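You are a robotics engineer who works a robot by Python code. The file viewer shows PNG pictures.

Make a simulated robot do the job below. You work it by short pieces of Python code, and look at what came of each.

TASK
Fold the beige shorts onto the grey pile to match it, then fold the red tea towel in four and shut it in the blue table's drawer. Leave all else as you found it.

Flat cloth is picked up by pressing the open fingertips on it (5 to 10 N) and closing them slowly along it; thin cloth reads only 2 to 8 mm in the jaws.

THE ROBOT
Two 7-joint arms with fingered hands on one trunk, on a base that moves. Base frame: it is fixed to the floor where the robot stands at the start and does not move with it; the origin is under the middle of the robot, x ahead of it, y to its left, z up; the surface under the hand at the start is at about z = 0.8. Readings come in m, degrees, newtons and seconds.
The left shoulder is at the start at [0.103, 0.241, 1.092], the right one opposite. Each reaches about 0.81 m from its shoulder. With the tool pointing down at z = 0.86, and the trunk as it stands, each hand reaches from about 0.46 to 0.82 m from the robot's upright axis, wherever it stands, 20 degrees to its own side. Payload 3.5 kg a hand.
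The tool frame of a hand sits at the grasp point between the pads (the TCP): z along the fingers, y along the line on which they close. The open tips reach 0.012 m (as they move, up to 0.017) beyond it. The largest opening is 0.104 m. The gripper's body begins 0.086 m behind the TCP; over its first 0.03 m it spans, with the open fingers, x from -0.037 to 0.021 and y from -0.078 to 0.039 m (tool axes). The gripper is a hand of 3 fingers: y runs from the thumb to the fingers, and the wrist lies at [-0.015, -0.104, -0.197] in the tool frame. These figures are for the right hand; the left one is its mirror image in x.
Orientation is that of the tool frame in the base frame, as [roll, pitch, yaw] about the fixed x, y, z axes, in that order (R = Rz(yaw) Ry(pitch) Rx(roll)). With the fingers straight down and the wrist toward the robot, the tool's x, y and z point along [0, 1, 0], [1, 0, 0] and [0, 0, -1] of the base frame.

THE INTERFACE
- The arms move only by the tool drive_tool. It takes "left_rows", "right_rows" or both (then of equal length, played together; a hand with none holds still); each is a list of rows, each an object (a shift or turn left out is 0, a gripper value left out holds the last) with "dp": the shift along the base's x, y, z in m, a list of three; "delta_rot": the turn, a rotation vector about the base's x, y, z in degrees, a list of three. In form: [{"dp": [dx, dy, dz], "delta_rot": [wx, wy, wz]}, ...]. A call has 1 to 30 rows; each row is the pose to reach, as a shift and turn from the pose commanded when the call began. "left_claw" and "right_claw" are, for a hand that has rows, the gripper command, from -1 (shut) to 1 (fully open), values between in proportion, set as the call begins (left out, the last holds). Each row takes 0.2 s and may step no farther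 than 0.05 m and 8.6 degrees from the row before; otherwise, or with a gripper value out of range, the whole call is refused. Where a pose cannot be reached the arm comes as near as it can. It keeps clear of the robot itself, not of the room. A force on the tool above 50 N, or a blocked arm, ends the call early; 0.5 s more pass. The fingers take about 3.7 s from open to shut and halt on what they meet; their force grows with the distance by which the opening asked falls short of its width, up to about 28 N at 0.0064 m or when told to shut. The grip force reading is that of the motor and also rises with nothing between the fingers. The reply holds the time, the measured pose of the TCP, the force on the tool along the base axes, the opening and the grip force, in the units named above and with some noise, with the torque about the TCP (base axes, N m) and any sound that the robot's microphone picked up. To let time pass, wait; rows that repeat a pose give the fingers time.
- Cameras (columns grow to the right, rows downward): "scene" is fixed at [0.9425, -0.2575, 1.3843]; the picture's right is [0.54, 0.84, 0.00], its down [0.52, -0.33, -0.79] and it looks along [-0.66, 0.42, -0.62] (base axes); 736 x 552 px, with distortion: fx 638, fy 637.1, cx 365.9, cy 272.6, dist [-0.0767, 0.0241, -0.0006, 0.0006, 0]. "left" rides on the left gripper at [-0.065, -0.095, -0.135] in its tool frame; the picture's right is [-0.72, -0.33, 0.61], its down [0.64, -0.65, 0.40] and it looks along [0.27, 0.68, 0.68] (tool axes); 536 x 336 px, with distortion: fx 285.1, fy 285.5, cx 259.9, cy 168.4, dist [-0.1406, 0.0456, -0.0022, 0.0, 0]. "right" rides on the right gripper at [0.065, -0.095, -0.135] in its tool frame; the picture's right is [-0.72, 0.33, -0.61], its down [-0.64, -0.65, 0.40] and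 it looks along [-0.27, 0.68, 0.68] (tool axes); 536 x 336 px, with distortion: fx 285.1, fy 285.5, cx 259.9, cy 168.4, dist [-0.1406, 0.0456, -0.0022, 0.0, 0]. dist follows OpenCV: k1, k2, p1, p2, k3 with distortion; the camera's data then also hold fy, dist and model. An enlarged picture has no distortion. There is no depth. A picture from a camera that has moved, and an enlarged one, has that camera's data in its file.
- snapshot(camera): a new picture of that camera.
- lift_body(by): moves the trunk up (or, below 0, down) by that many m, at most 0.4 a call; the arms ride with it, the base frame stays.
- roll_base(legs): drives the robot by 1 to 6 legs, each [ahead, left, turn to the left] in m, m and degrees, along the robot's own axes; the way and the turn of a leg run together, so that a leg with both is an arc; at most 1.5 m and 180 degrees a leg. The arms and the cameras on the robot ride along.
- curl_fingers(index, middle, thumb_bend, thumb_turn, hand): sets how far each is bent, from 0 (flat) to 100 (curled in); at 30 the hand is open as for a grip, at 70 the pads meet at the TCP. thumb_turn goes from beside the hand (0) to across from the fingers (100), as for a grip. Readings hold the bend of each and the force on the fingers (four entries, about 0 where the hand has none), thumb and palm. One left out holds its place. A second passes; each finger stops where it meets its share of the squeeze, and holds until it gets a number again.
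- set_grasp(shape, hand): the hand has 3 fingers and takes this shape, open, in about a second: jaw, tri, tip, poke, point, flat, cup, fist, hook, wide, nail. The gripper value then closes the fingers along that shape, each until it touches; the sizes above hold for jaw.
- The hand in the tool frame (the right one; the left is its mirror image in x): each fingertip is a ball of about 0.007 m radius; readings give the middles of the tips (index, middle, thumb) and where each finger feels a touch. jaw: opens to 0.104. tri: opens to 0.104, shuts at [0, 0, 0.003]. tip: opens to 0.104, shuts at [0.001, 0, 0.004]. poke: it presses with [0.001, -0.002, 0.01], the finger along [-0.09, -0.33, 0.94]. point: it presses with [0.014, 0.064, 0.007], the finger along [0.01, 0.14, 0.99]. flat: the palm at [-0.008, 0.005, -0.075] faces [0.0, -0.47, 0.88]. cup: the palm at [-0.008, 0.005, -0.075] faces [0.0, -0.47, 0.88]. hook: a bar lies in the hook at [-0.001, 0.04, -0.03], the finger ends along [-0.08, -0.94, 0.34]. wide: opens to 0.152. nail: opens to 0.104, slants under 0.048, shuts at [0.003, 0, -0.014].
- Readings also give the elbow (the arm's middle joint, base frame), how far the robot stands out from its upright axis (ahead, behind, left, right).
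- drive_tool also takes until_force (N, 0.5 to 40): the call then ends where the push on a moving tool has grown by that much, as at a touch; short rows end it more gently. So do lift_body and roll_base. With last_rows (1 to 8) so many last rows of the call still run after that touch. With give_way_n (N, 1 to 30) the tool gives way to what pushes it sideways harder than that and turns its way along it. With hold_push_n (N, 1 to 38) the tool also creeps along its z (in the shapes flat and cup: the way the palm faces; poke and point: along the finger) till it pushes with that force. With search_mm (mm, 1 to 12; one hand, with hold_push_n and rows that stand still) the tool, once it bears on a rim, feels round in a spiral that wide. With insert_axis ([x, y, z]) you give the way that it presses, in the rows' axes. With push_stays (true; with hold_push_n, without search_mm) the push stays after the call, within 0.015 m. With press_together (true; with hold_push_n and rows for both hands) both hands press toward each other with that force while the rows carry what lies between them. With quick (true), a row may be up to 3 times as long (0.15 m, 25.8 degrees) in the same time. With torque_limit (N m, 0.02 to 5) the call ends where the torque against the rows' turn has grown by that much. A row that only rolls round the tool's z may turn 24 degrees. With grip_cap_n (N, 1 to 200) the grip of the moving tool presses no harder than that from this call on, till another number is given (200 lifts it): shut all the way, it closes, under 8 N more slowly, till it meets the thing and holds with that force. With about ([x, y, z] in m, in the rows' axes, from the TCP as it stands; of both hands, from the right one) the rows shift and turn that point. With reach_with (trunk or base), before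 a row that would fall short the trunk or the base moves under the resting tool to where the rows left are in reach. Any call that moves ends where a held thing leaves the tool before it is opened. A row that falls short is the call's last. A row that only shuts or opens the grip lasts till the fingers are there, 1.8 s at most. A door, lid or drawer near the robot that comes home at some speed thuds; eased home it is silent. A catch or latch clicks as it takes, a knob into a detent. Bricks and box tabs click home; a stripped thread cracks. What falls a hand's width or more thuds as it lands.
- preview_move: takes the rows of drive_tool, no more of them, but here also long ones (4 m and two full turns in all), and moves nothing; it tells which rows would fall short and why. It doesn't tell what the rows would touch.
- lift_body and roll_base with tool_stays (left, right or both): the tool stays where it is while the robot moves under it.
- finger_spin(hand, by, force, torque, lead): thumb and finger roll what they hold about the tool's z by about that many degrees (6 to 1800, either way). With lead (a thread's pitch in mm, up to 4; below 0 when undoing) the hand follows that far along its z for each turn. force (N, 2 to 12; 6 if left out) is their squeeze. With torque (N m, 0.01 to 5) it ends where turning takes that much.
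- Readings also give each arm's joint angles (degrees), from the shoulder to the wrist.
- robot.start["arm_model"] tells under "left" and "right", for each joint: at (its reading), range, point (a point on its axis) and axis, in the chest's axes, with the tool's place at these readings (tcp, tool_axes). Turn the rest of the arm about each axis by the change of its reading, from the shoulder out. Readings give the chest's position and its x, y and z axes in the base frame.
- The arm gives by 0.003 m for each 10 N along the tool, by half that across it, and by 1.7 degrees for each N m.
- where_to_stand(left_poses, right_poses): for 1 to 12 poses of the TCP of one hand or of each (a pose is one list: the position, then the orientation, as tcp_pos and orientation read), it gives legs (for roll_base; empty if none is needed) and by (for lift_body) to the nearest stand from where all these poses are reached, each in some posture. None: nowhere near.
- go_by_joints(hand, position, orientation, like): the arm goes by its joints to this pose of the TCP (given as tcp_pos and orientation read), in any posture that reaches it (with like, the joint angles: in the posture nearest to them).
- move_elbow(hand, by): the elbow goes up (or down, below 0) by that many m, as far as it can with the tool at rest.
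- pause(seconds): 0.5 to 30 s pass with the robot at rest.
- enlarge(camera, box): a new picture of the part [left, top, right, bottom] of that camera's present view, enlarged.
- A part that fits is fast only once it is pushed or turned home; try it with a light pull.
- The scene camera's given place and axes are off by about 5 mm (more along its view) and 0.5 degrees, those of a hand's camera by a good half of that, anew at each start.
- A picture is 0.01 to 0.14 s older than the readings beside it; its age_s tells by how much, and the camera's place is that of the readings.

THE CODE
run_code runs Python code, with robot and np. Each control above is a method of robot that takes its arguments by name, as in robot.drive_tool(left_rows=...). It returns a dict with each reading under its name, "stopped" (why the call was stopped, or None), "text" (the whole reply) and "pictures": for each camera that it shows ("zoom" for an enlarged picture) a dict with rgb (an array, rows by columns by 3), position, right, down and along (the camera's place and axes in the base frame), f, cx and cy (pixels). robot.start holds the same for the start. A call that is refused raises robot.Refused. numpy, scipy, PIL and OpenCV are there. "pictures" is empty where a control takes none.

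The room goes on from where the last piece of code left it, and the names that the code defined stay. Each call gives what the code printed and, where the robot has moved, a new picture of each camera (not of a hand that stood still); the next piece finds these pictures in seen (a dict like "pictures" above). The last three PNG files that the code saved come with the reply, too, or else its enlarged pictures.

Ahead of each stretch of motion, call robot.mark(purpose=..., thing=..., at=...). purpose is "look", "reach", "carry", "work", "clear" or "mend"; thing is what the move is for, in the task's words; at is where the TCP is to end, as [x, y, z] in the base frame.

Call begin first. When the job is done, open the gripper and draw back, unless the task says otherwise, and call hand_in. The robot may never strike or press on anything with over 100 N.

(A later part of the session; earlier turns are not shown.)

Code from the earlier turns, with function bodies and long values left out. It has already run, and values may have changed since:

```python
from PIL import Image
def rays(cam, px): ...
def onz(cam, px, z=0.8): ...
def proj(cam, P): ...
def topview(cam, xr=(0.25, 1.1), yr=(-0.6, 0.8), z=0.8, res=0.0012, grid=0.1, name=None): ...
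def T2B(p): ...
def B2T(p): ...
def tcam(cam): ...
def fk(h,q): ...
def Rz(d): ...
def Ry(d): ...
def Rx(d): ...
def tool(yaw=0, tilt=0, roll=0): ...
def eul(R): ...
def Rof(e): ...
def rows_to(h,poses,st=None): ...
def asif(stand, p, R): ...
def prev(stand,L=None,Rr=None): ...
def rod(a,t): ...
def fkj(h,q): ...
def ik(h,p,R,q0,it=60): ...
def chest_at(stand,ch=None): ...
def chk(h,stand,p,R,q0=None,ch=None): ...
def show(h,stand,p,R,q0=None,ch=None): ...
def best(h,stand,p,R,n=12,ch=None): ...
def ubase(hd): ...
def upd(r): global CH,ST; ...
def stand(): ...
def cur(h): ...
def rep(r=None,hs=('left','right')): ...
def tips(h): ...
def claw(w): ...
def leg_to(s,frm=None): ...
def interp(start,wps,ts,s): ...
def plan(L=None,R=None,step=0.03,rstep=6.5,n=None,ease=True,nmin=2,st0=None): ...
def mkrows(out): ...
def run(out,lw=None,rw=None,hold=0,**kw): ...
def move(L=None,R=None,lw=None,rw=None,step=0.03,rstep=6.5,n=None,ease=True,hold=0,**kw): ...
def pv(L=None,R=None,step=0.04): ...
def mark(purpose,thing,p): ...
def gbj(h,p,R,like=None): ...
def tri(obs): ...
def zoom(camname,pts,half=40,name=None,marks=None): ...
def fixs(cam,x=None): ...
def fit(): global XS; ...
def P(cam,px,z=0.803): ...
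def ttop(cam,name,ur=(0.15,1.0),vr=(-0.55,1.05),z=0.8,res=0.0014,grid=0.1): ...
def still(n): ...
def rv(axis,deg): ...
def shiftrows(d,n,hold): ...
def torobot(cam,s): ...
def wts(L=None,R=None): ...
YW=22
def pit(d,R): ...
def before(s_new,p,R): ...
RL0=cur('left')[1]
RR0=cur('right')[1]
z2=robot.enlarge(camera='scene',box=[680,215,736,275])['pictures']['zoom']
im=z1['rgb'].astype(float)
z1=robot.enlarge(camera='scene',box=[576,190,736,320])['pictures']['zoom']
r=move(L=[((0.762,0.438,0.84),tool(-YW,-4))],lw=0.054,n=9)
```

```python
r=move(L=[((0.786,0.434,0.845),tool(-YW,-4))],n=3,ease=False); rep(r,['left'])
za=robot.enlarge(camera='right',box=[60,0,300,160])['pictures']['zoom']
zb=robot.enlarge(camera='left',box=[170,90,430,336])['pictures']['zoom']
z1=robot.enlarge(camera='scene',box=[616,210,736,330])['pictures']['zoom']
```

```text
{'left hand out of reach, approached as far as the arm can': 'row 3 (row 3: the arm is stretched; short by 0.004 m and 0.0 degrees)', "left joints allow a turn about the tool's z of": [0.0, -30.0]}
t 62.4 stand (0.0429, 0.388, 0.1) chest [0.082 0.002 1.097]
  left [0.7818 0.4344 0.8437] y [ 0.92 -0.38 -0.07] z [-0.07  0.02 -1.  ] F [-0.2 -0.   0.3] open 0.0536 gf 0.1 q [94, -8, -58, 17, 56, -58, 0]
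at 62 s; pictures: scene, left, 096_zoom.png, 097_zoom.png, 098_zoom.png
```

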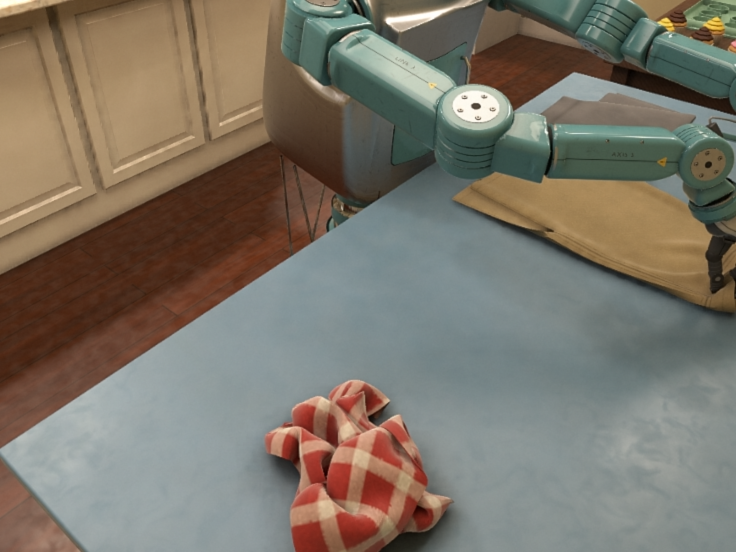

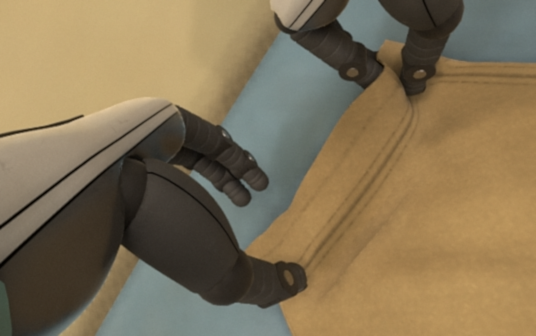

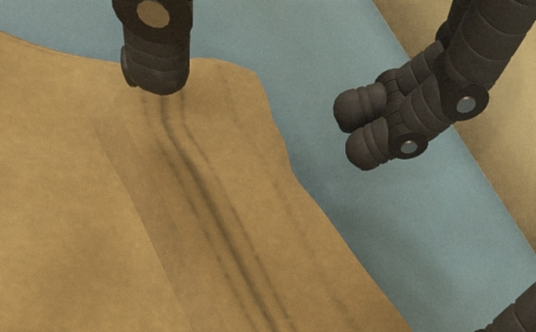

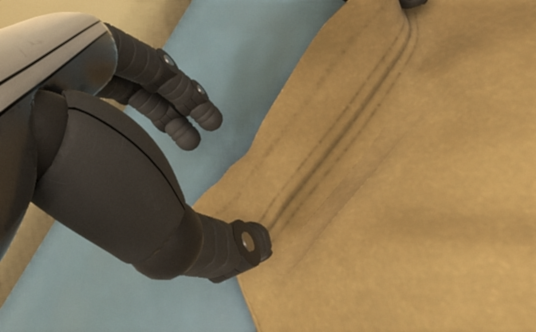

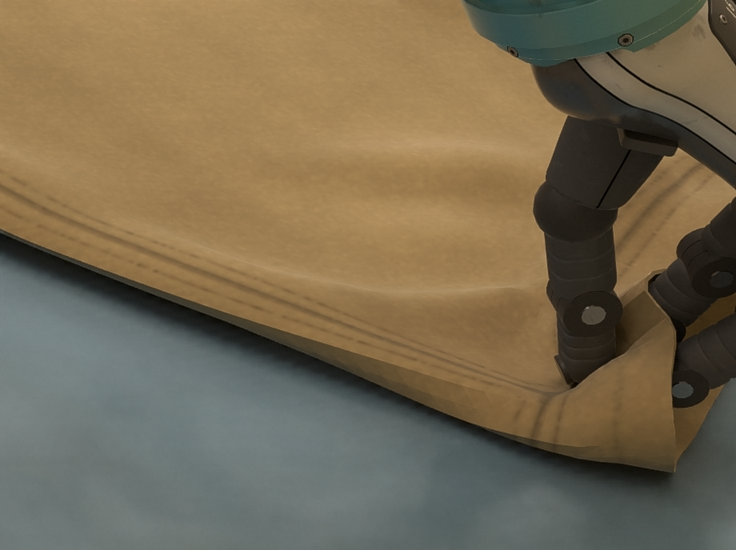

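```python
print(P(z1,[[675,471],[700,430],[722,395]],0.804))
print('kink',tri([(za,(292,172)),(zb,(248,153))]))
for z in (0.805,0.815,0.825): print(z,P(za,[[255,72],[292,172],[410,330],[130,63],[0,32]],z))
fr=robot.snapshot(camera='right')['pictures']['right']; fl=robot.snapshot(camera='left')['pictures']['left']
ttop(fr,'a.png',ur=(0.62,0.86),vr=(0.26,0.56),z=0.815,res=0.0004,grid=0.02)
ttop(fl,'b.png',ur=(0.62,0.86),vr=(0.26,0.56),z=0.815,res=0.0004,grid=0.02)
print(B2T(fr['position']),B2T(fl['position']))
```

```text
[[0.7957 0.296  0.804 ]
 [0.7963 0.3215 0.804 ]
 [0.7969 0.344  0.804 ]]
kink (array([0.7953, 0.4229, 0.8148]), [0.0012, 0.0012])
0.805 [[0.8186 0.4752 0.805 ]
 [0.8058 0.4283 0.805 ]
 [0.8136 0.3505 0.805 ]
 [0.7691 0.4798 0.805 ]
 [0.7356 0.4912 0.805 ]]
0.815 [[0.8086 0.4666 0.815 ]
 [0.7966 0.4227 0.815 ]
 [0.804  0.3497 0.815 ]
 [0.7623 0.4709 0.815 ]
 [0.7309 0.4815 0.815 ]]
0.825 [[0.7986 0.458  0.825 ]
 [0.7875 0.417  0.825 ]
 [0.7943 0.349  0.825 ]
 [0.7554 0.462  0.825 ]
 [0.7261 0.4719 0.825 ]]
[0.6612 0.3394 0.9626] [0.6787 0.4084 0.9851]
at 62 s; pictures: a.png, b.png
```

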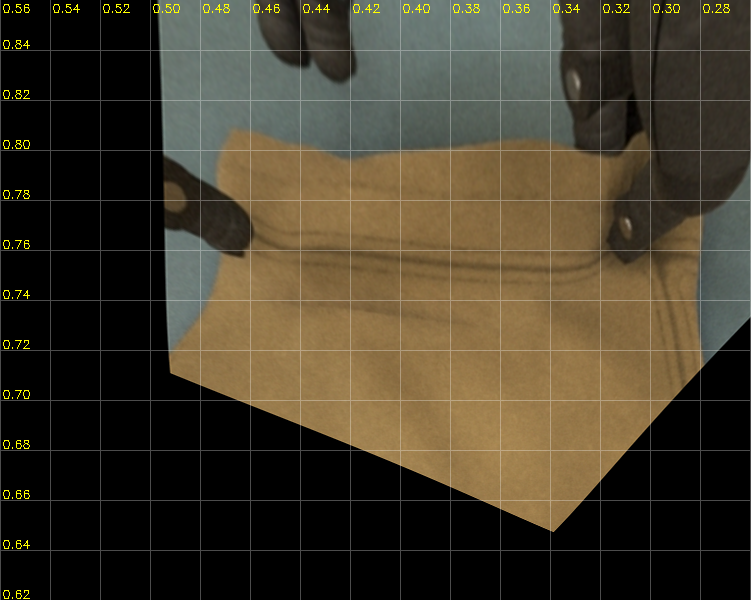

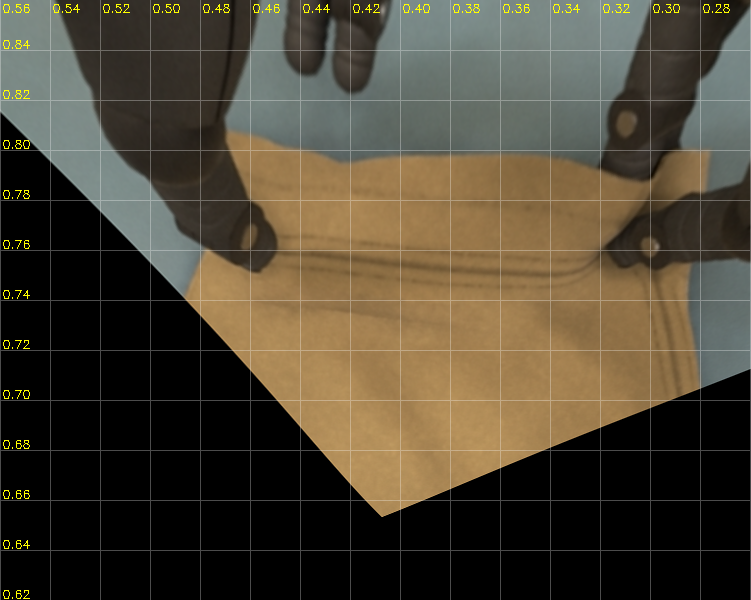

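```python
mark('mend','beige shorts',(0.757,0.44,0.815))
r=move(L=[((0.778,0.433,0.817),tool(-YW,-3.5))],n=4,ease=False)
r=upd(robot.drive_tool(left_rows=still(9),hold_push_n=8)); rep(r,['left']); print(tips('left'))
za=robot.enlarge(camera='right',box=[60,0,300,160])['pictures']['zoom']
```

```text
{'left_mean force': [-0.81, 0.01, 6.54], 'left_touch': [[-0.0098, 0.0353, 0.0121], [0.0101, 0.0341, 0.0124], None], 'right_mean force': [0.29, 0.0, -0.06], "left joints allow a turn about the tool's z of": [0.0, -30.0]}
t 65.6 stand (0.0429, 0.388, 0.1) chest [0.081 0.002 1.097]
  left [0.7791 0.4323 0.8138] y [ 0.93 -0.38 -0.05] z [-0.05  0.02 -1.  ] F [-2.   0.8  8.6] open 0.0533 gf 0.0 q [92, -6, -69, 21, 63, -53, 4]
[[0.8068 0.4146 0.8083]
 [0.8155 0.4277 0.8087]
 [0.7468 0.4463 0.8124]]
at 66 s; pictures: scene, left, 104_zoom.png
```

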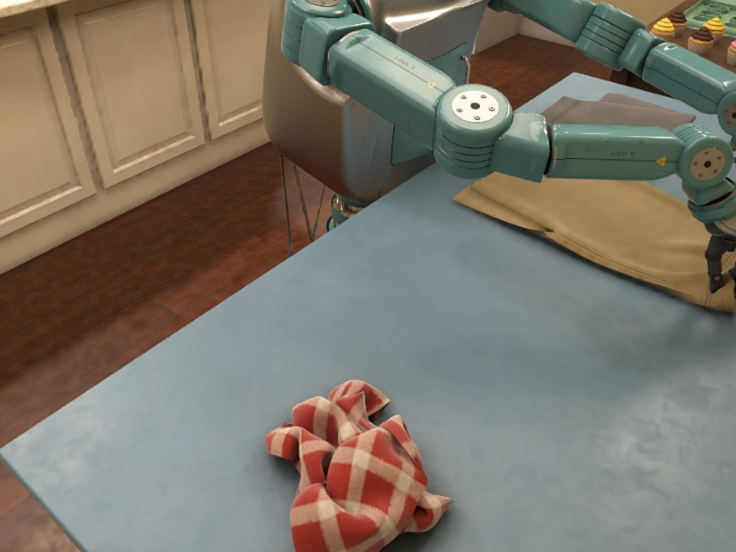

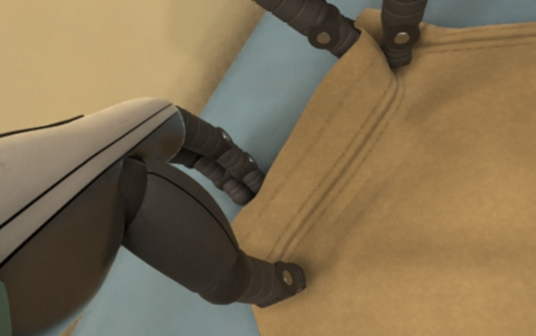

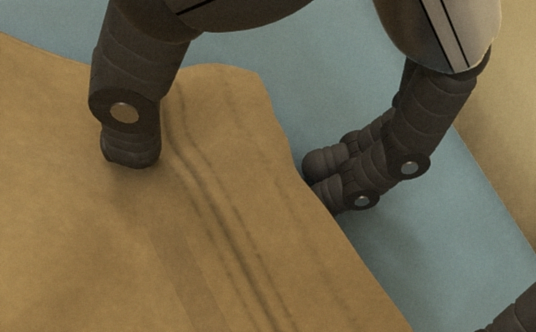

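```python
def pinch(h,d,tilt,n=10,hold=3,force=8,other=None):
    p,R=cur(h); ax=np.cross(R[:,1],[0,0,1.]); ax/=np.linalg.norm(ax)   # +angle lifts the finger side
    rows=[]
    for i in range(n+hold):
        s=min(1,(i+1)/n)
        rows.append({'dp':T2B(np.array(d)*s).tolist(),'delta_rot':T2B(ax*tilt*(0.3*s+0.7*s*s)).tolist()})
    return rows
r=upd(robot.drive_tool(left_rows=pinch('left',[-0.021,0.0085,0],-8),left_claw=-1,hold_push_n=8)); rep(r); print(tips('left'))
za=robot.enlarge(camera='right',box=[60,0,300,160])['pictures']['zoom']
```

```text
{'left_touch': [[-0.01, 0.0071, 0.0117], None, None], 'left hand out of reach, approached as far as the arm can': 'row 10 (row 10: the arm is stretched; short by 0.001 m and 1.0 degrees)', "left joints allow a turn about the tool's z of": [0.0, -20.0]}
t 68.2 stand (0.0429, 0.388, 0.1) chest [0.082 0.002 1.097]
  left [0.758  0.4411 0.813 ] y [ 0.91 -0.37 -0.18] z [-0.17  0.07 -0.98] F [1.7 0.1 6.3] open 0.0011 gf 27.5 q [94, -9, -68, 14, 65, -60, 0]
  right [0.7673 0.3135 0.8234] y [ 0.93  0.37 -0.03] z [-0.03 -0.01 -1.  ] F [0.1 0.5 0.1] open 0.0 gf 28.1 q [90, 11, -74, 49, 62, -57, 17]
[[0.761  0.4336 0.8083]
 [0.7645 0.4505 0.8078]
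 [0.7456 0.4467 0.8125]]
at 68 s; pictures: scene, left, 107_zoom.png
```

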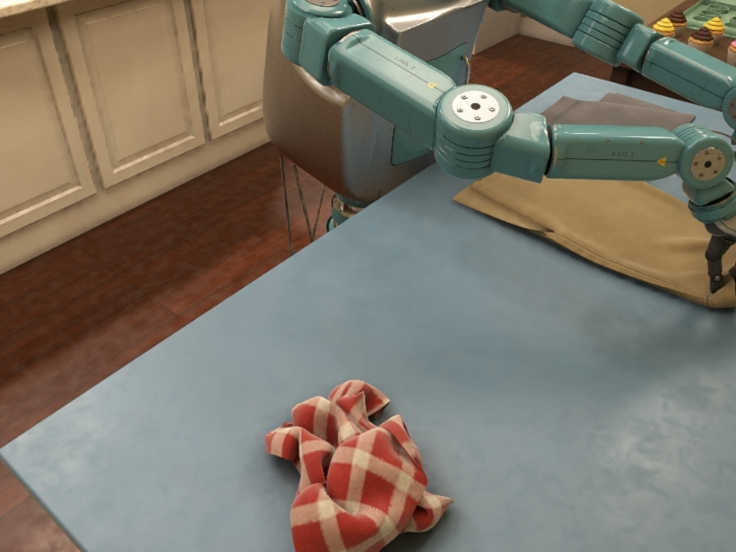

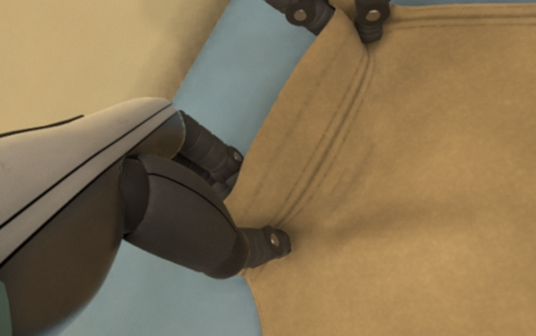

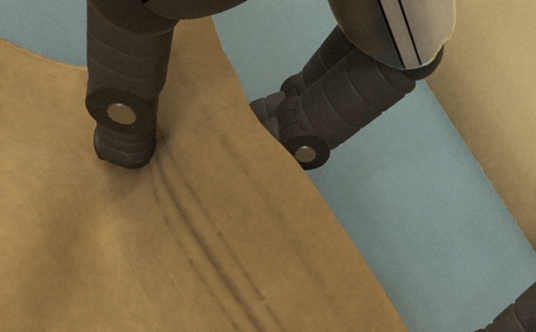

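```python
mark('carry','beige shorts',(0.353,0.77,0.845))
RL0=tool(-YW,-4)
r=move(L=[((0.75,0.443,0.86),pit(2,RL0)),((0.722,0.445,0.92),pit(12,RL0))],R=[((0.756,0.316,0.86),pit(4,RR0)),((0.724,0.318,0.92),pit(12,RR0))],step=0.025); rep(r)
z1=robot.enlarge(camera='scene',box=[576,170,736,300])['pictures']['zoom']
im=z1['rgb'].astype(float); Image.fromarray(np.clip(255*(im/255)**0.6,0,255).astype(np.uint8)).save('b.png')
```

```text
{"left joints allow a turn about the tool's z of": [70.0, -90.0], "right joints allow a turn about the tool's z of": [100.0, -70.0]}
t 70.3 stand (0.0429, 0.388, 0.1) chest [0.083 0.002 1.097]
  left [0.7226 0.4453 0.9174] y [ 0.92 -0.37  0.12] z [ 0.14  0.03 -0.99] F [-0.7 -0.6 -0.3] open 0.0 gf 28.1 q [95, 20, -75, 80, 50, -68, 38]
  right [0.7244 0.3175 0.9197] y [0.92 0.37 0.16] z [ 0.17 -0.   -0.98] F [ 0.8 -0.6 -0.4] open 0.0 gf 27.8 q [95, 25, -76, 85, 50, -64, 40]
at 70 s; pictures: scene, right, left, b.png
```

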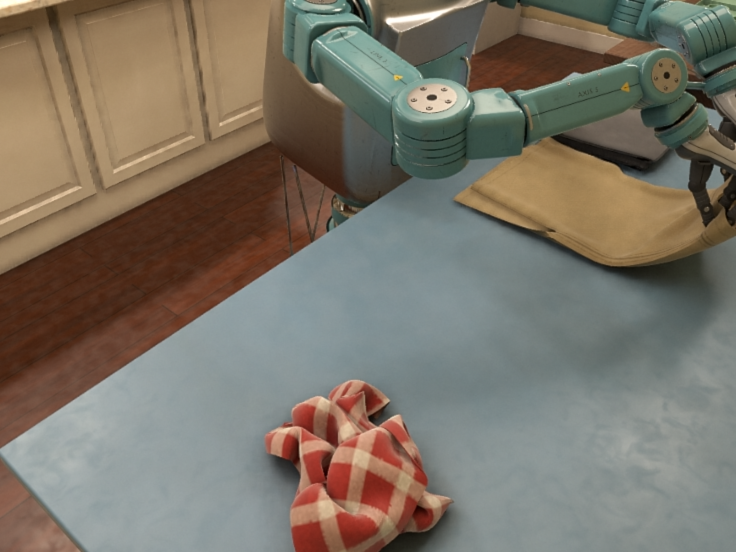

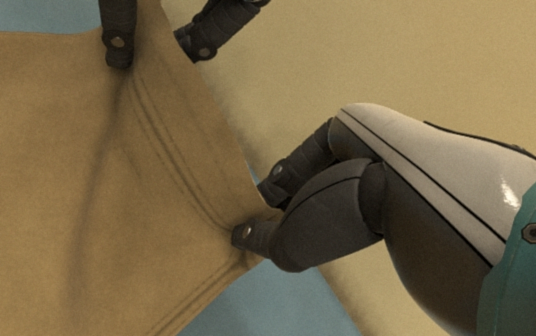

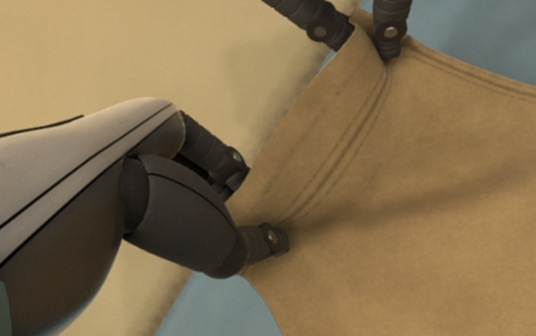

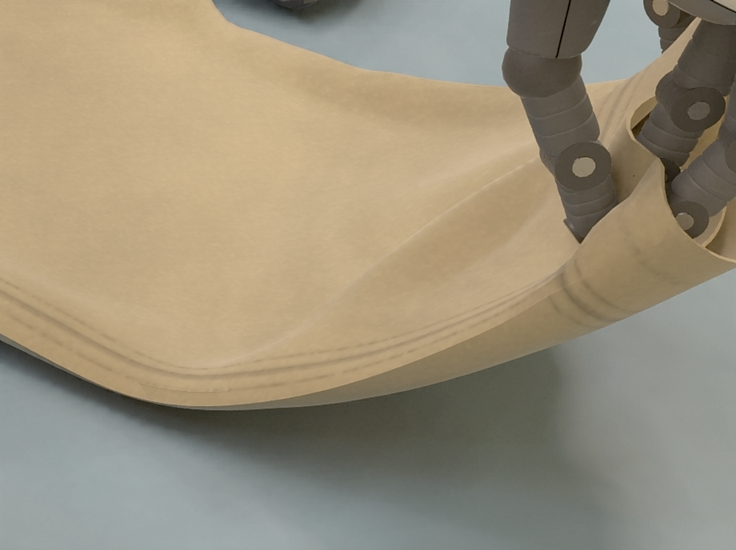

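```python
Lw=[((0.66,0.449,1.07),pit(30,RL0)),((0.575,0.453,1.29),pit(52,RL0))]; Rw=[((0.66,0.323,1.07),pit(30,RR0)),((0.575,0.327,1.29),pit(52,RR0))]
pv(Lw,Rw)
r=move(L=Lw,R=Rw,step=0.025); rep(r)
```

```text
13 every row is in reach
{"left joints allow a turn about the tool's z of": [190.0, -150.0], "right joints allow a turn about the tool's z of": [140.0, -200.0]}
t 74.6 stand (0.0429, 0.388, 0.1) chest [0.082 0.002 1.099]
  left [0.5743 0.453  1.2901] y [ 0.62 -0.37  0.69] z [ 0.75  0.02 -0.66] F [-1.5  1.1 -0.2] open 0.0 gf 28.3 q [127, 27, -60, 114, 46, -93, 48]
  right [0.5754 0.3276 1.2902] y [0.6  0.38 0.7 ] z [ 0.76 -0.01 -0.65] F [ 2.2 -2.1  0.3] open 0.0 gf 27.5 q [127, 28, -61, 115, 45, -91, 49]
at 75 s; pictures: scene, right, left
```

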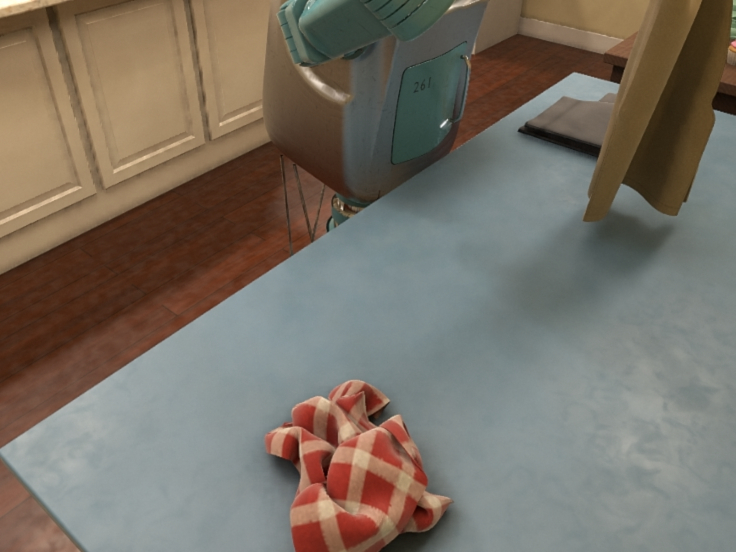

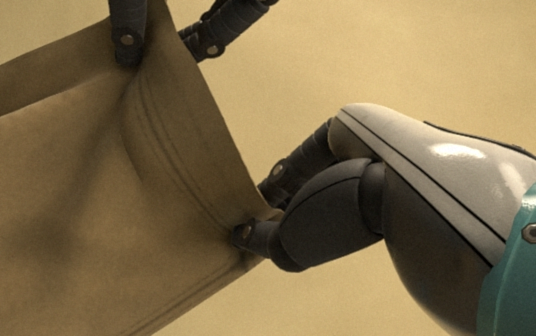

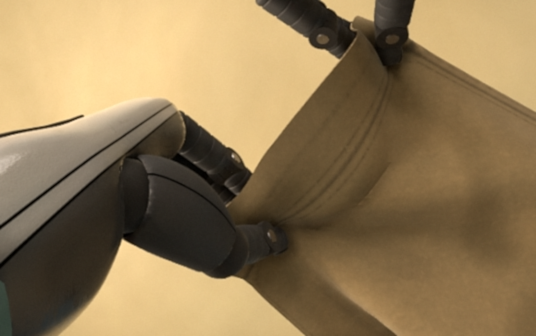

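```python
z1=robot.enlarge(camera='scene',box=[520,0,736,270])['pictures']['zoom']
im=z1['rgb'].astype(float); Image.fromarray(np.clip(255*(im/255)**0.7,0,255).astype(np.uint8)).save('a.png')
z2=robot.enlarge(camera='scene',box=[570,130,736,250])['pictures']['zoom']
im=z2['rgb'].astype(float); Image.fromarray(np.clip(255*(im/255)**0.7,0,255).astype(np.uint8)).save('b.png')
S5=dict(seen)
for z in (0.84,0.85,0.86): print(z,P(S5['scene'],[[584,221],[600,219],[622,182],[648,203],[672,215],[688,200]],z))
```

```text
0.84 [[0.5476 0.3178 0.84  ]
 [0.5647 0.3399 0.84  ]
 [0.5463 0.4761 0.84  ]
 [0.6064 0.4382 0.84  ]
 [0.6499 0.4281 0.84  ]
 [0.6552 0.4927 0.84  ]]
0.85 [[0.5524 0.3022 0.85  ]
 [0.5692 0.3239 0.85  ]
 [0.5512 0.4576 0.85  ]
 [0.6102 0.4204 0.85  ]
 [0.6529 0.4105 0.85  ]
 [0.6581 0.4739 0.85  ]]
0.86 [[0.5573 0.2866 0.86  ]
 [0.5738 0.3079 0.86  ]
 [0.556  0.4391 0.86  ]
 [0.6139 0.4026 0.86  ]
 [0.6558 0.3928 0.86  ]
 [0.6609 0.4551 0.86  ]]
at 79 s; pictures: a.png, b.png
```

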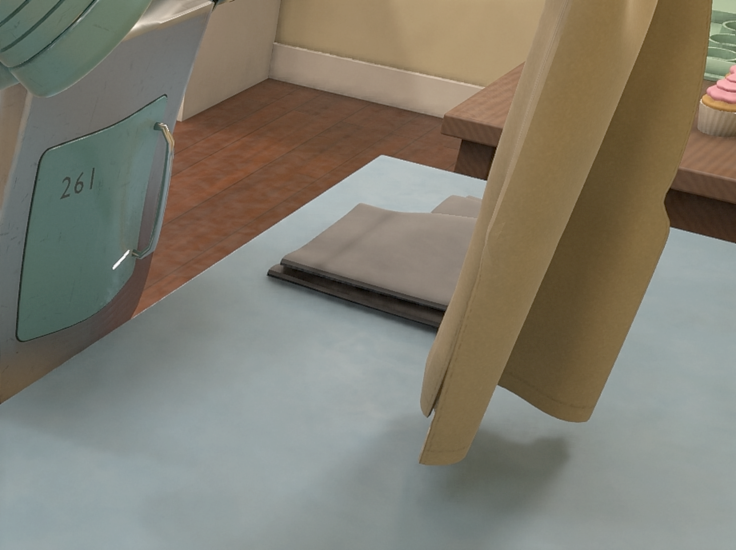

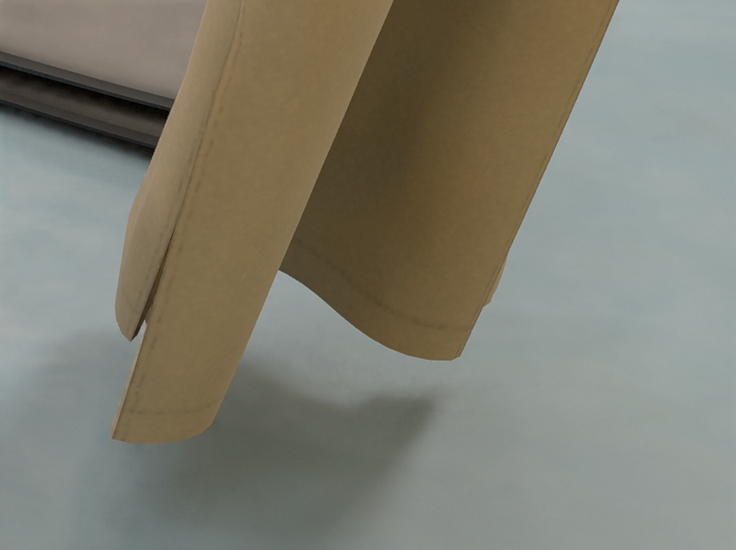

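```python
pl,Rl=cur('left'); pr,Rr=cur('right'); c=(pl+pr)/2
Q=Rx(-13); c2=c+[0,0,0.03]
Lw=[(c2+Q@(pl-c),Q@Rl)]; Rw=[(c2+Q@(pr-c),Q@Rr)]
pv(Lw,Rw)
r=move(L=Lw,R=Rw,n=6); rep(r)
z1=robot.enlarge(camera='scene',box=[480,0,736,270])['pictures']['zoom']
im=z1['rgb'].astype(float); Image.fromarray(np.clip(255*(im/255)**0.7,0,255).astype(np.uint8)).save('a.png')
```

```text
5 every row is in reach
{"left joints allow a turn about the tool's z of": [200.0, -130.0], "right joints allow a turn about the tool's z of": [140.0, -110.0]}
t 82.6 stand (0.0429, 0.388, 0.1) chest [0.082 0.002 1.099]
  left [0.575  0.4512 1.3053] y [ 0.62 -0.21  0.75] z [ 0.75 -0.12 -0.65] F [-2.2  0.8  0.2] open 0.0 gf 28.4 q [124, 27, -56, 114, 43, -92, 57]
  right [0.5753 0.3289 1.334 ] y [0.6  0.53 0.6 ] z [ 0.77 -0.16 -0.62] F [ 2.  -1.5  0. ] open 0.0 gf 27.8 q [135, 24, -62, 104, 51, -92, 33]
at 83 s; pictures: scene, right, left, a.png
```

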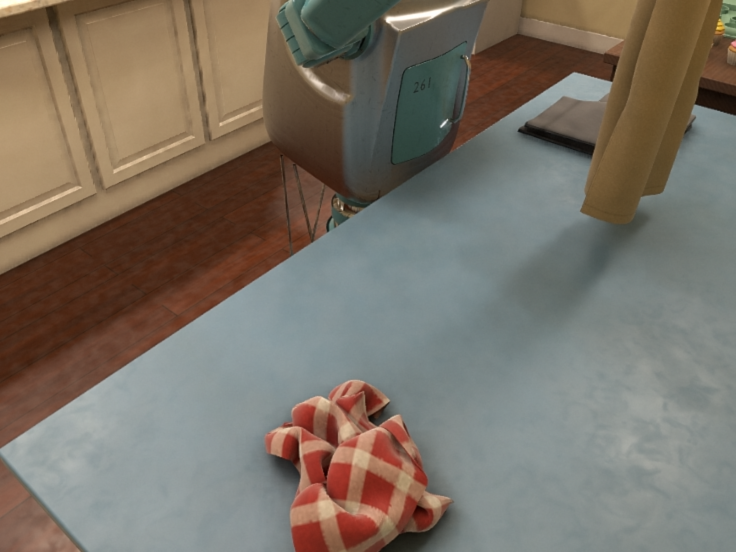

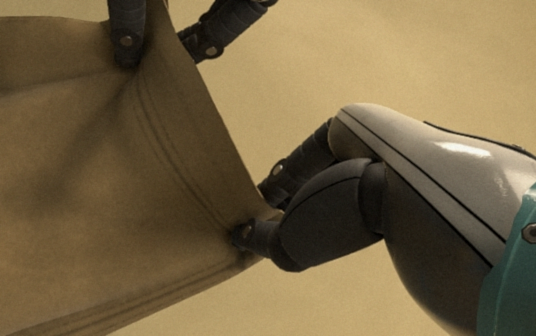

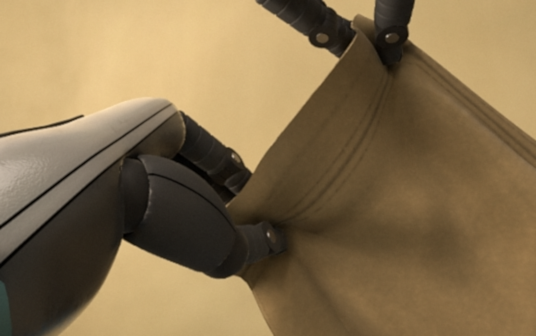

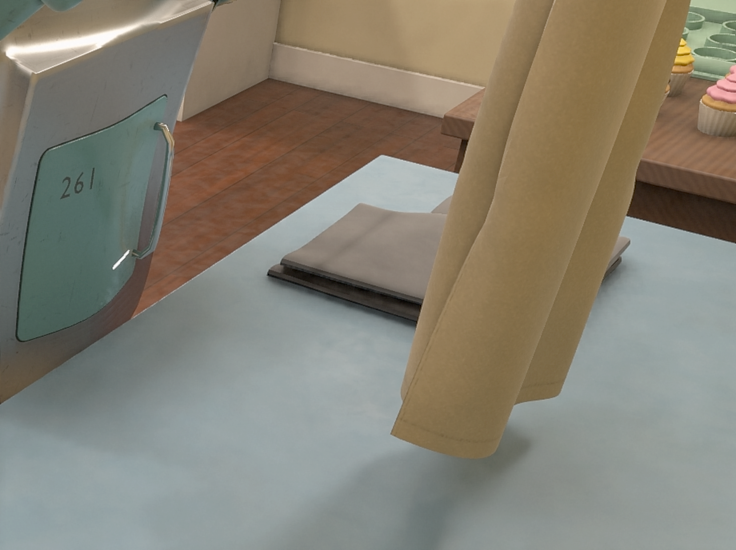

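```python
mark('carry','beige shorts',(0.72,0.752,0.9))
s4=(-0.42,0.715,0)
r=upd(robot.roll_base(legs=[leg_to(s4)])); rep(r)
```

```text
t 86.2 stand (-0.4226, 0.7097, 0.4) chest [0.083 0.001 1.099]
  left [0.1108 0.7734 1.3053] y [ 0.62 -0.21  0.75] z [ 0.75 -0.12 -0.65] F [-2.   1.3  0.2] open 0.0 gf 28.3 q [124, 27, -56, 114, 43, -92, 57]
  right [0.1111 0.651  1.3336] y [0.6  0.53 0.6 ] z [ 0.77 -0.16 -0.62] F [ 2.2 -1.4  0.4] open 0.0 gf 27.8 q [135, 24, -62, 104, 51, -92, 33]
at 86 s; pictures: scene, right, left
```

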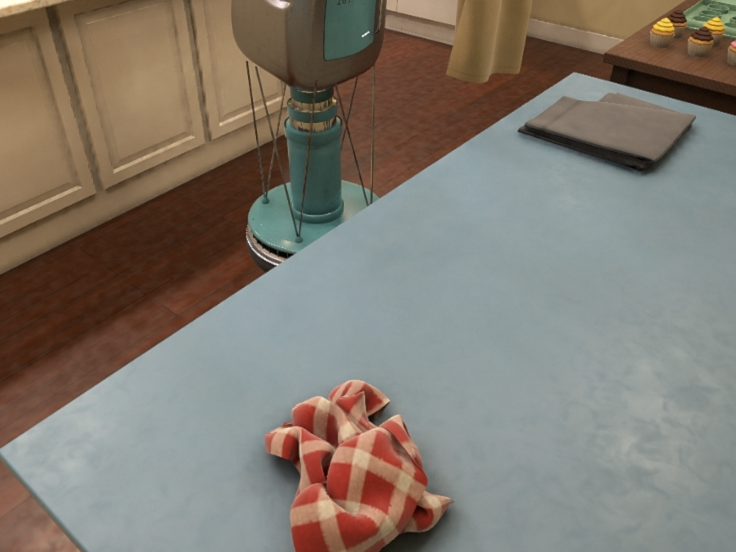

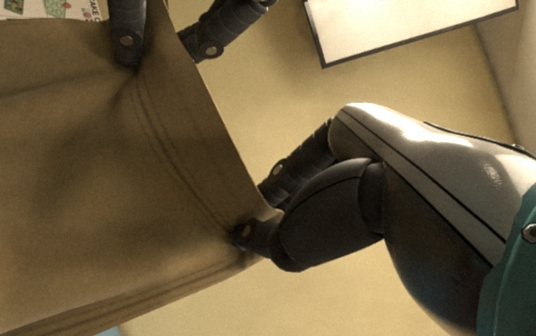

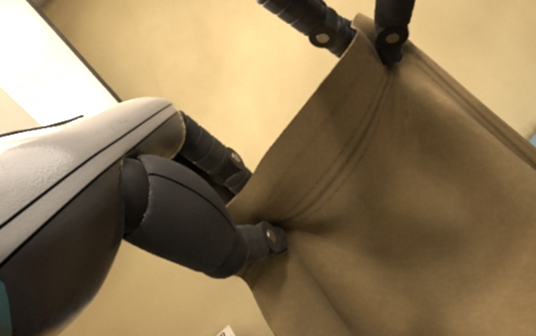

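```python
zpile=robot.enlarge(camera='scene',box=[505,80,705,200])['pictures']['zoom']
print(P(zpile,[[75,220],[537,349],[699,184],[213,121],[385,107]],0.826)); print(P(zpile,[[47,250],[497,390],[685,228]],0.802))
def both(u,vc,z,pitch,rot=0,du=0,sep=0.1255):
    Q=Rx(-rot); c=np.array([u,vc,z])
    return (c+Q@np.array([du/2,sep/2,0]),Q@pit(pitch,RL0)),(c+Q@np.array([-du/2,-sep/2,0]),Q@pit(pitch,RR0))
def moveb(ws,check=False,**kw):
    w=[both(*a) for a in ws]
    if check: return pv([a[0] for a in w],[a[1] for a in w])
    return move(L=[a[0] for a in w],R=[a[1] for a in w],**kw)
ws=[(0.11,0.712,1.10,32,7),(0.115,0.712,0.885,14,3)]
moveb(ws,True)
r=moveb(ws,step=0.035); rep(r)
```

```text
[[0.2917 0.6041 0.826 ]
 [0.5524 0.6211 0.826 ]
 [0.5515 0.8889 0.826 ]
 [0.288  0.7884 0.826 ]
 [0.3614 0.8799 0.826 ]]
[[0.2767 0.6058 0.802 ]
 [0.5416 0.6115 0.802 ]
 [0.5541 0.8794 0.802 ]]
14 every row is in reach
{"left joints allow a turn about the tool's z of": [220.0, -110.0], "right joints allow a turn about the tool's z of": [110.0, -220.0]}
t 94.1 stand (-0.4229, 0.7099, 0.4) chest [0.083 0.001 1.099]
  left [0.1145 0.7748 0.8825] y [ 0.91 -0.36  0.18] z [ 0.18 -0.03 -0.98] F [-0.4 -0.3 -0.9] open 0.0 gf 28.2 q [85, 34, -77, 121, 36, -79, 62]
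  right [0.1139 0.6494 0.8884] y [0.91 0.38 0.17] z [ 0.21 -0.06 -0.98] F [ 0.8  0.4 -0.4] open 0.0 gf 27.9 q [90, 33, -81, 122, 36, -83, 63]
at 94 s; pictures: scene, right, left, 123_zoom.png
```

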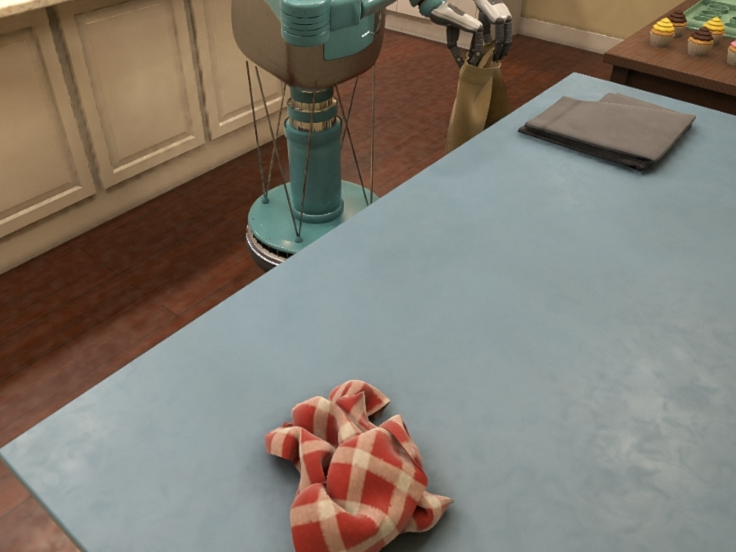

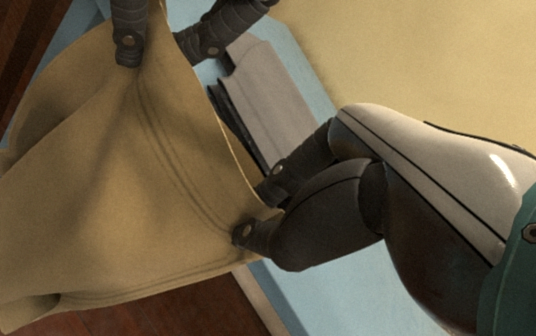

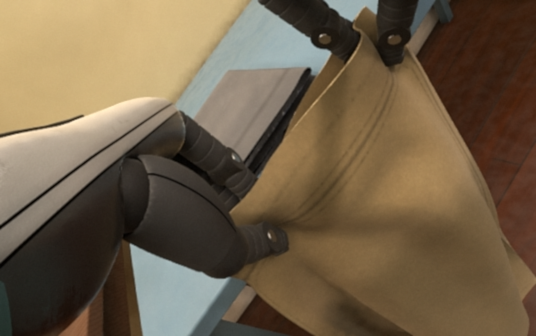

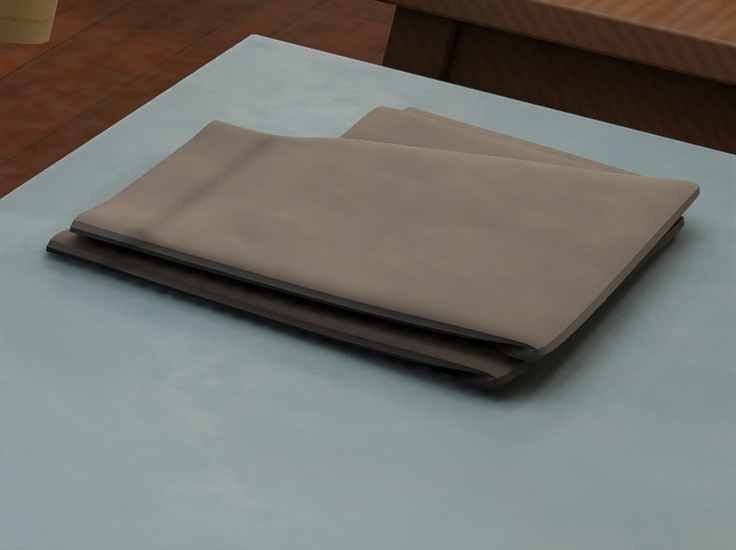

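```python
S6=dict(seen)
za=robot.enlarge(camera='left',box=[380,0,490,80])['pictures']['zoom']
zb=robot.enlarge(camera='right',box=[190,240,340,336])['pictures']['zoom']
zc=robot.enlarge(camera='left',box=[180,250,320,336])['pictures']['zoom']
```

```text
at 95 s; pictures: 127_zoom.png, 128_zoom.png, 129_zoom.png
```

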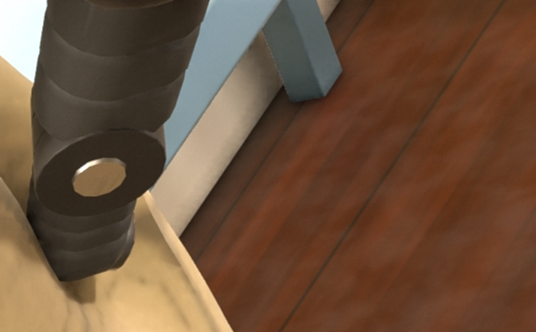

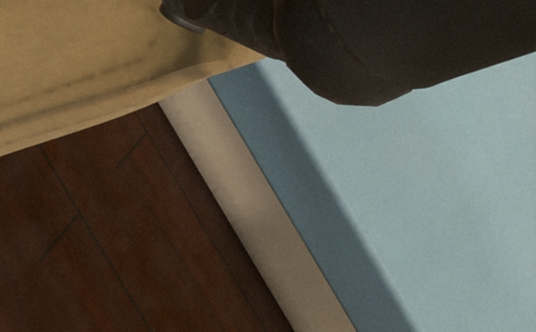

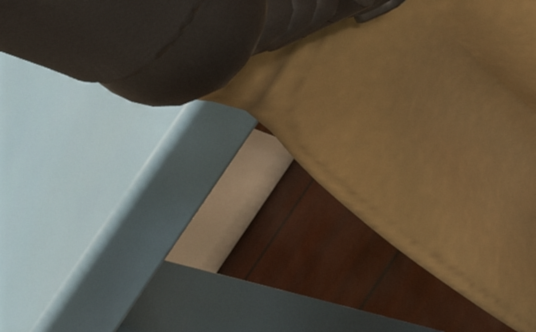

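```python
def onu(cam,px,u):
    c=tcam(fixs(cam)); d=rays(c,px); p=c['position']; return p+d*((u-p[0])/d[:,0])[:,None]
print(onu(za,[[165,160],[282,0],[300,100]],0.222)); print(onu(zb,[[260,65],[415,330],[208,78],[355,330]],0.222)); print(onu(zc,[[195,100],[255,125],[165,260]],0.222))
print(B2T(onz(za,[[300,100],[340,75]],0.0)))
ws=[(0.20,0.712,0.872,14,1),(0.27,0.697,0.868,16,0),(0.34,0.694,0.866,20,0)]
moveb(ws,True)
r=moveb(ws,step=0.018); rep(r)
z1=robot.enlarge(camera='scene',box=[460,30,700,210])['pictures']['zoom']
```

```text
[[0.222  0.5094 0.7704]
 [0.222  0.4415 0.7677]
 [0.222  0.4499 0.7339]]
[[0.222  0.5814 0.7946]
 [0.222  0.471  0.7949]
 [0.222  0.583  0.7704]
 [0.222  0.4739 0.7703]]
[[0.222  0.8682 0.7942]
 [0.222  0.869  0.7673]
 [0.222  0.9221 0.7663]]
[[ 0.902  -0.4032  0.    ]
 [ 0.8694 -0.4364  0.    ]]
8 every row is in reach
{"left joints allow a turn about the tool's z of": [20.0, -60.0], "right joints allow a turn about the tool's z of": [70.0, -20.0]}
t 98.3 stand (-0.423, 0.7098, 0.4) chest [0.083 0.002 1.098]
  left [0.3396 0.7569 0.8668] y [ 0.89 -0.37  0.25] z [ 0.28  0.03 -0.96] F [-3.4  0.  -0.1] open 0.0 gf 28.2 q [91, 9, -77, 54, 44, -47, 30]
  right [0.3402 0.6313 0.8666] y [0.88 0.37 0.28] z [ 0.31 -0.   -0.95] F [ 0.  -0.9  0.1] open 0.0 gf 27.8 q [91, 18, -80, 62, 44, -44, 33]
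at 98 s; pictures: scene, right, left, 132_zoom.png
```

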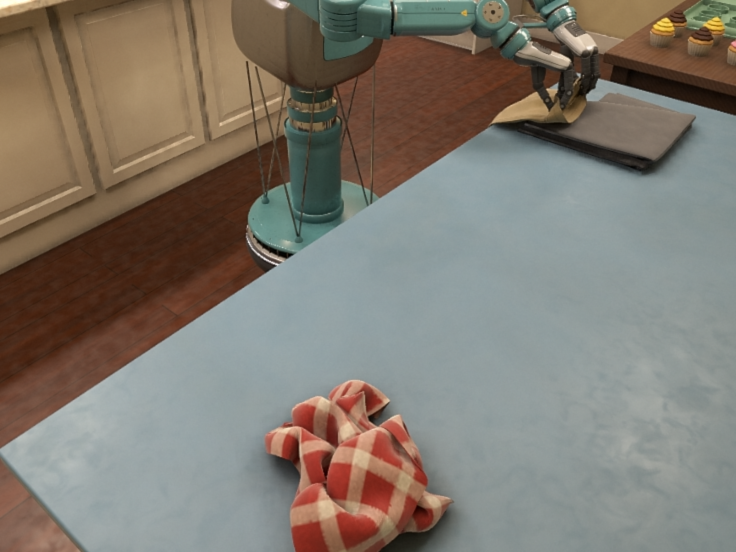

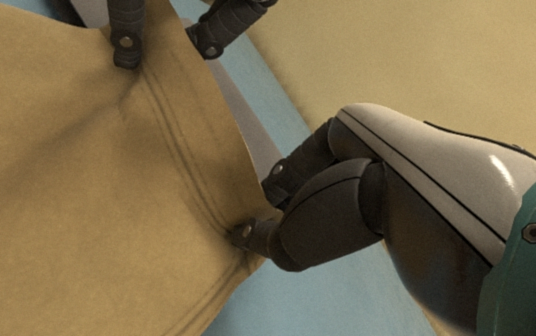

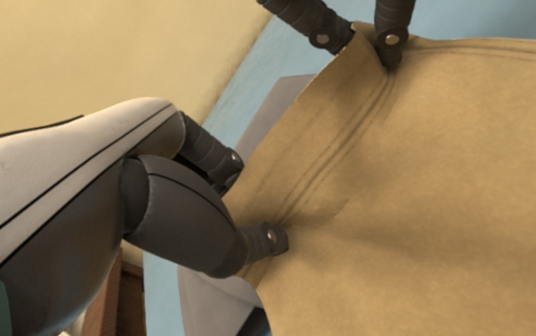

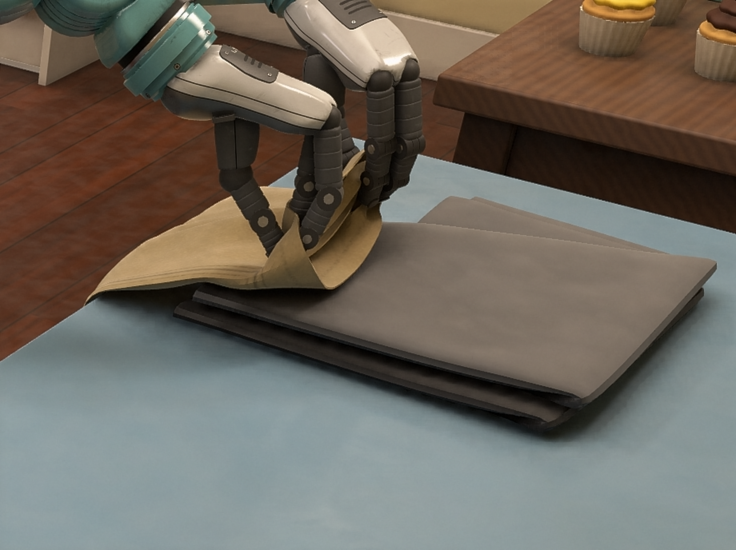

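```python
s0=stand()
r=upd(robot.roll_base(legs=[leg_to((s0[0]+0.24,s0[1]+0.002,0.0))])); rep(r)
z1=robot.enlarge(camera='scene',box=[470,30,736,230])['pictures']['zoom']
ttop(z1,'a.png',ur=(0.15,0.7),vr=(0.5,1.05),z=0.83,res=0.0008,grid=0.05)
```

```text
t 101.5 stand (-0.1827, 0.7136, 0.3) chest [ 0.086 -0.     1.098]
  left [0.5835 0.7562 0.8664] y [ 0.89 -0.38  0.25] z [ 0.28  0.03 -0.96] F [-1.   0.7  0.7] open 0.0 gf 27.8 q [91, 9, -77, 54, 44, -47, 30]
  right [0.583  0.6302 0.866 ] y [0.89 0.37 0.28] z [ 0.31 -0.   -0.95] F [ 1.  -0.9  0.1] open 0.0 gf 28.5 q [91, 18, -80, 62, 44, -44, 33]
at 102 s; pictures: scene, right, left, a.png
```

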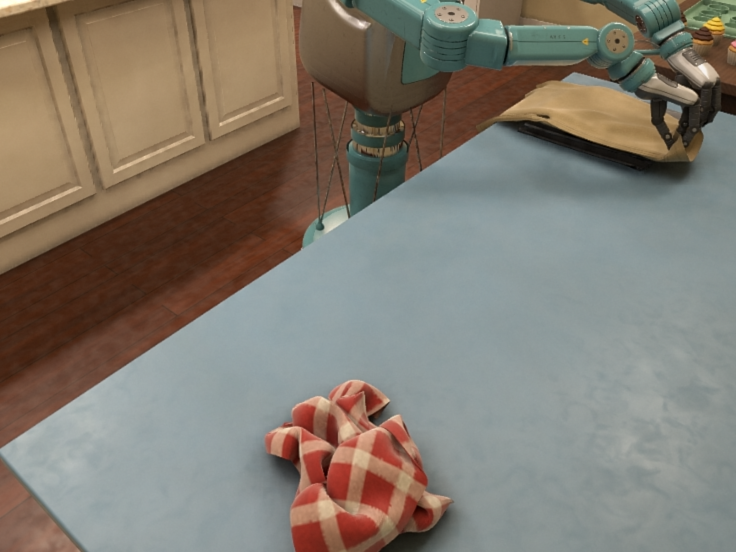

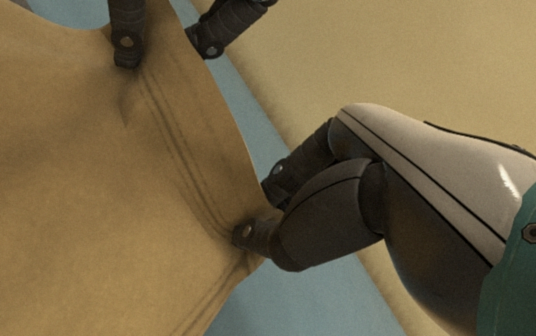

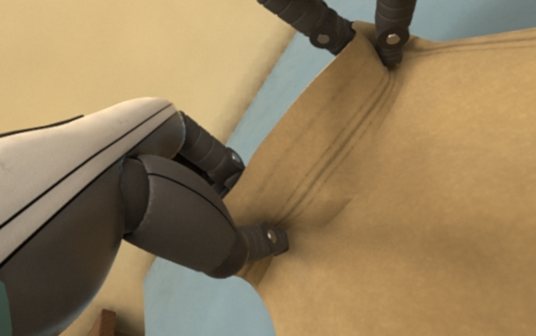

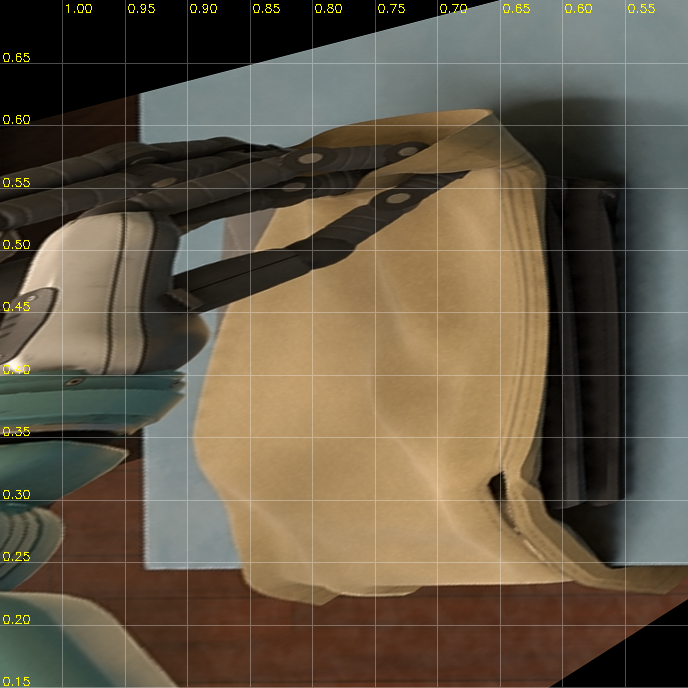

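```python
z1=robot.enlarge(camera='scene',box=[465,55,665,205])['pictures']['zoom']
im=z1['rgb'].astype(float); Image.fromarray(np.clip(255*(im/255)**0.75,0,255).astype(np.uint8)).save('a.png')
```

```text
at 103 s; pictures: a.png
```

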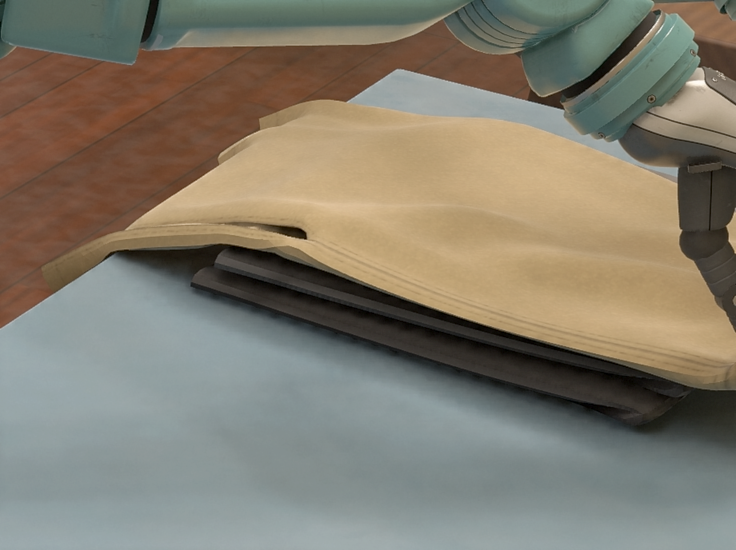

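```python
print(P(z1,[[191,286],[640,426]],0.802), P(z1,[[305,235]],0.84))
s0=stand()
r=upd(robot.roll_base(legs=[leg_to((s0[0]+0.16,s0[1]+0.002,0.0))])); rep(r)
z1=robot.enlarge(camera='scene',box=[490,55,736,240])['pictures']['zoom']
im=z1['rgb'].astype(float); Image.fromarray(np.clip(255*(im/255)**0.75,0,255).astype(np.uint8)).save('b.png')
ttop(z1,'a.png',ur=(0.2,0.8),vr=(0.5,1.05),z=0.832,res=0.0008,grid=0.05)
```

```text
[[0.2767 0.6052 0.802 ]
 [0.5403 0.6105 0.802 ]] [[0.3287 0.6314 0.84  ]]
t 104.4 stand (-0.0178, 0.7134, -0.2) chest [0.081 0.002 1.098]
  left [0.7439 0.7525 0.8668] y [ 0.89 -0.38  0.25] z [ 0.28  0.02 -0.96] F [-1.   0.3  0.1] open 0.0 gf 27.9 q [91, 9, -77, 54, 44, -47, 30]
  right [0.7428 0.6269 0.8665] y [0.89 0.36 0.28] z [ 0.31 -0.01 -0.95] F [ 0.6 -0.4 -0.1] open 0.0 gf 28.0 q [90, 18, -80, 62, 44, -44, 33]
at 104 s; pictures: scene, right, left, b.png, a.png
```

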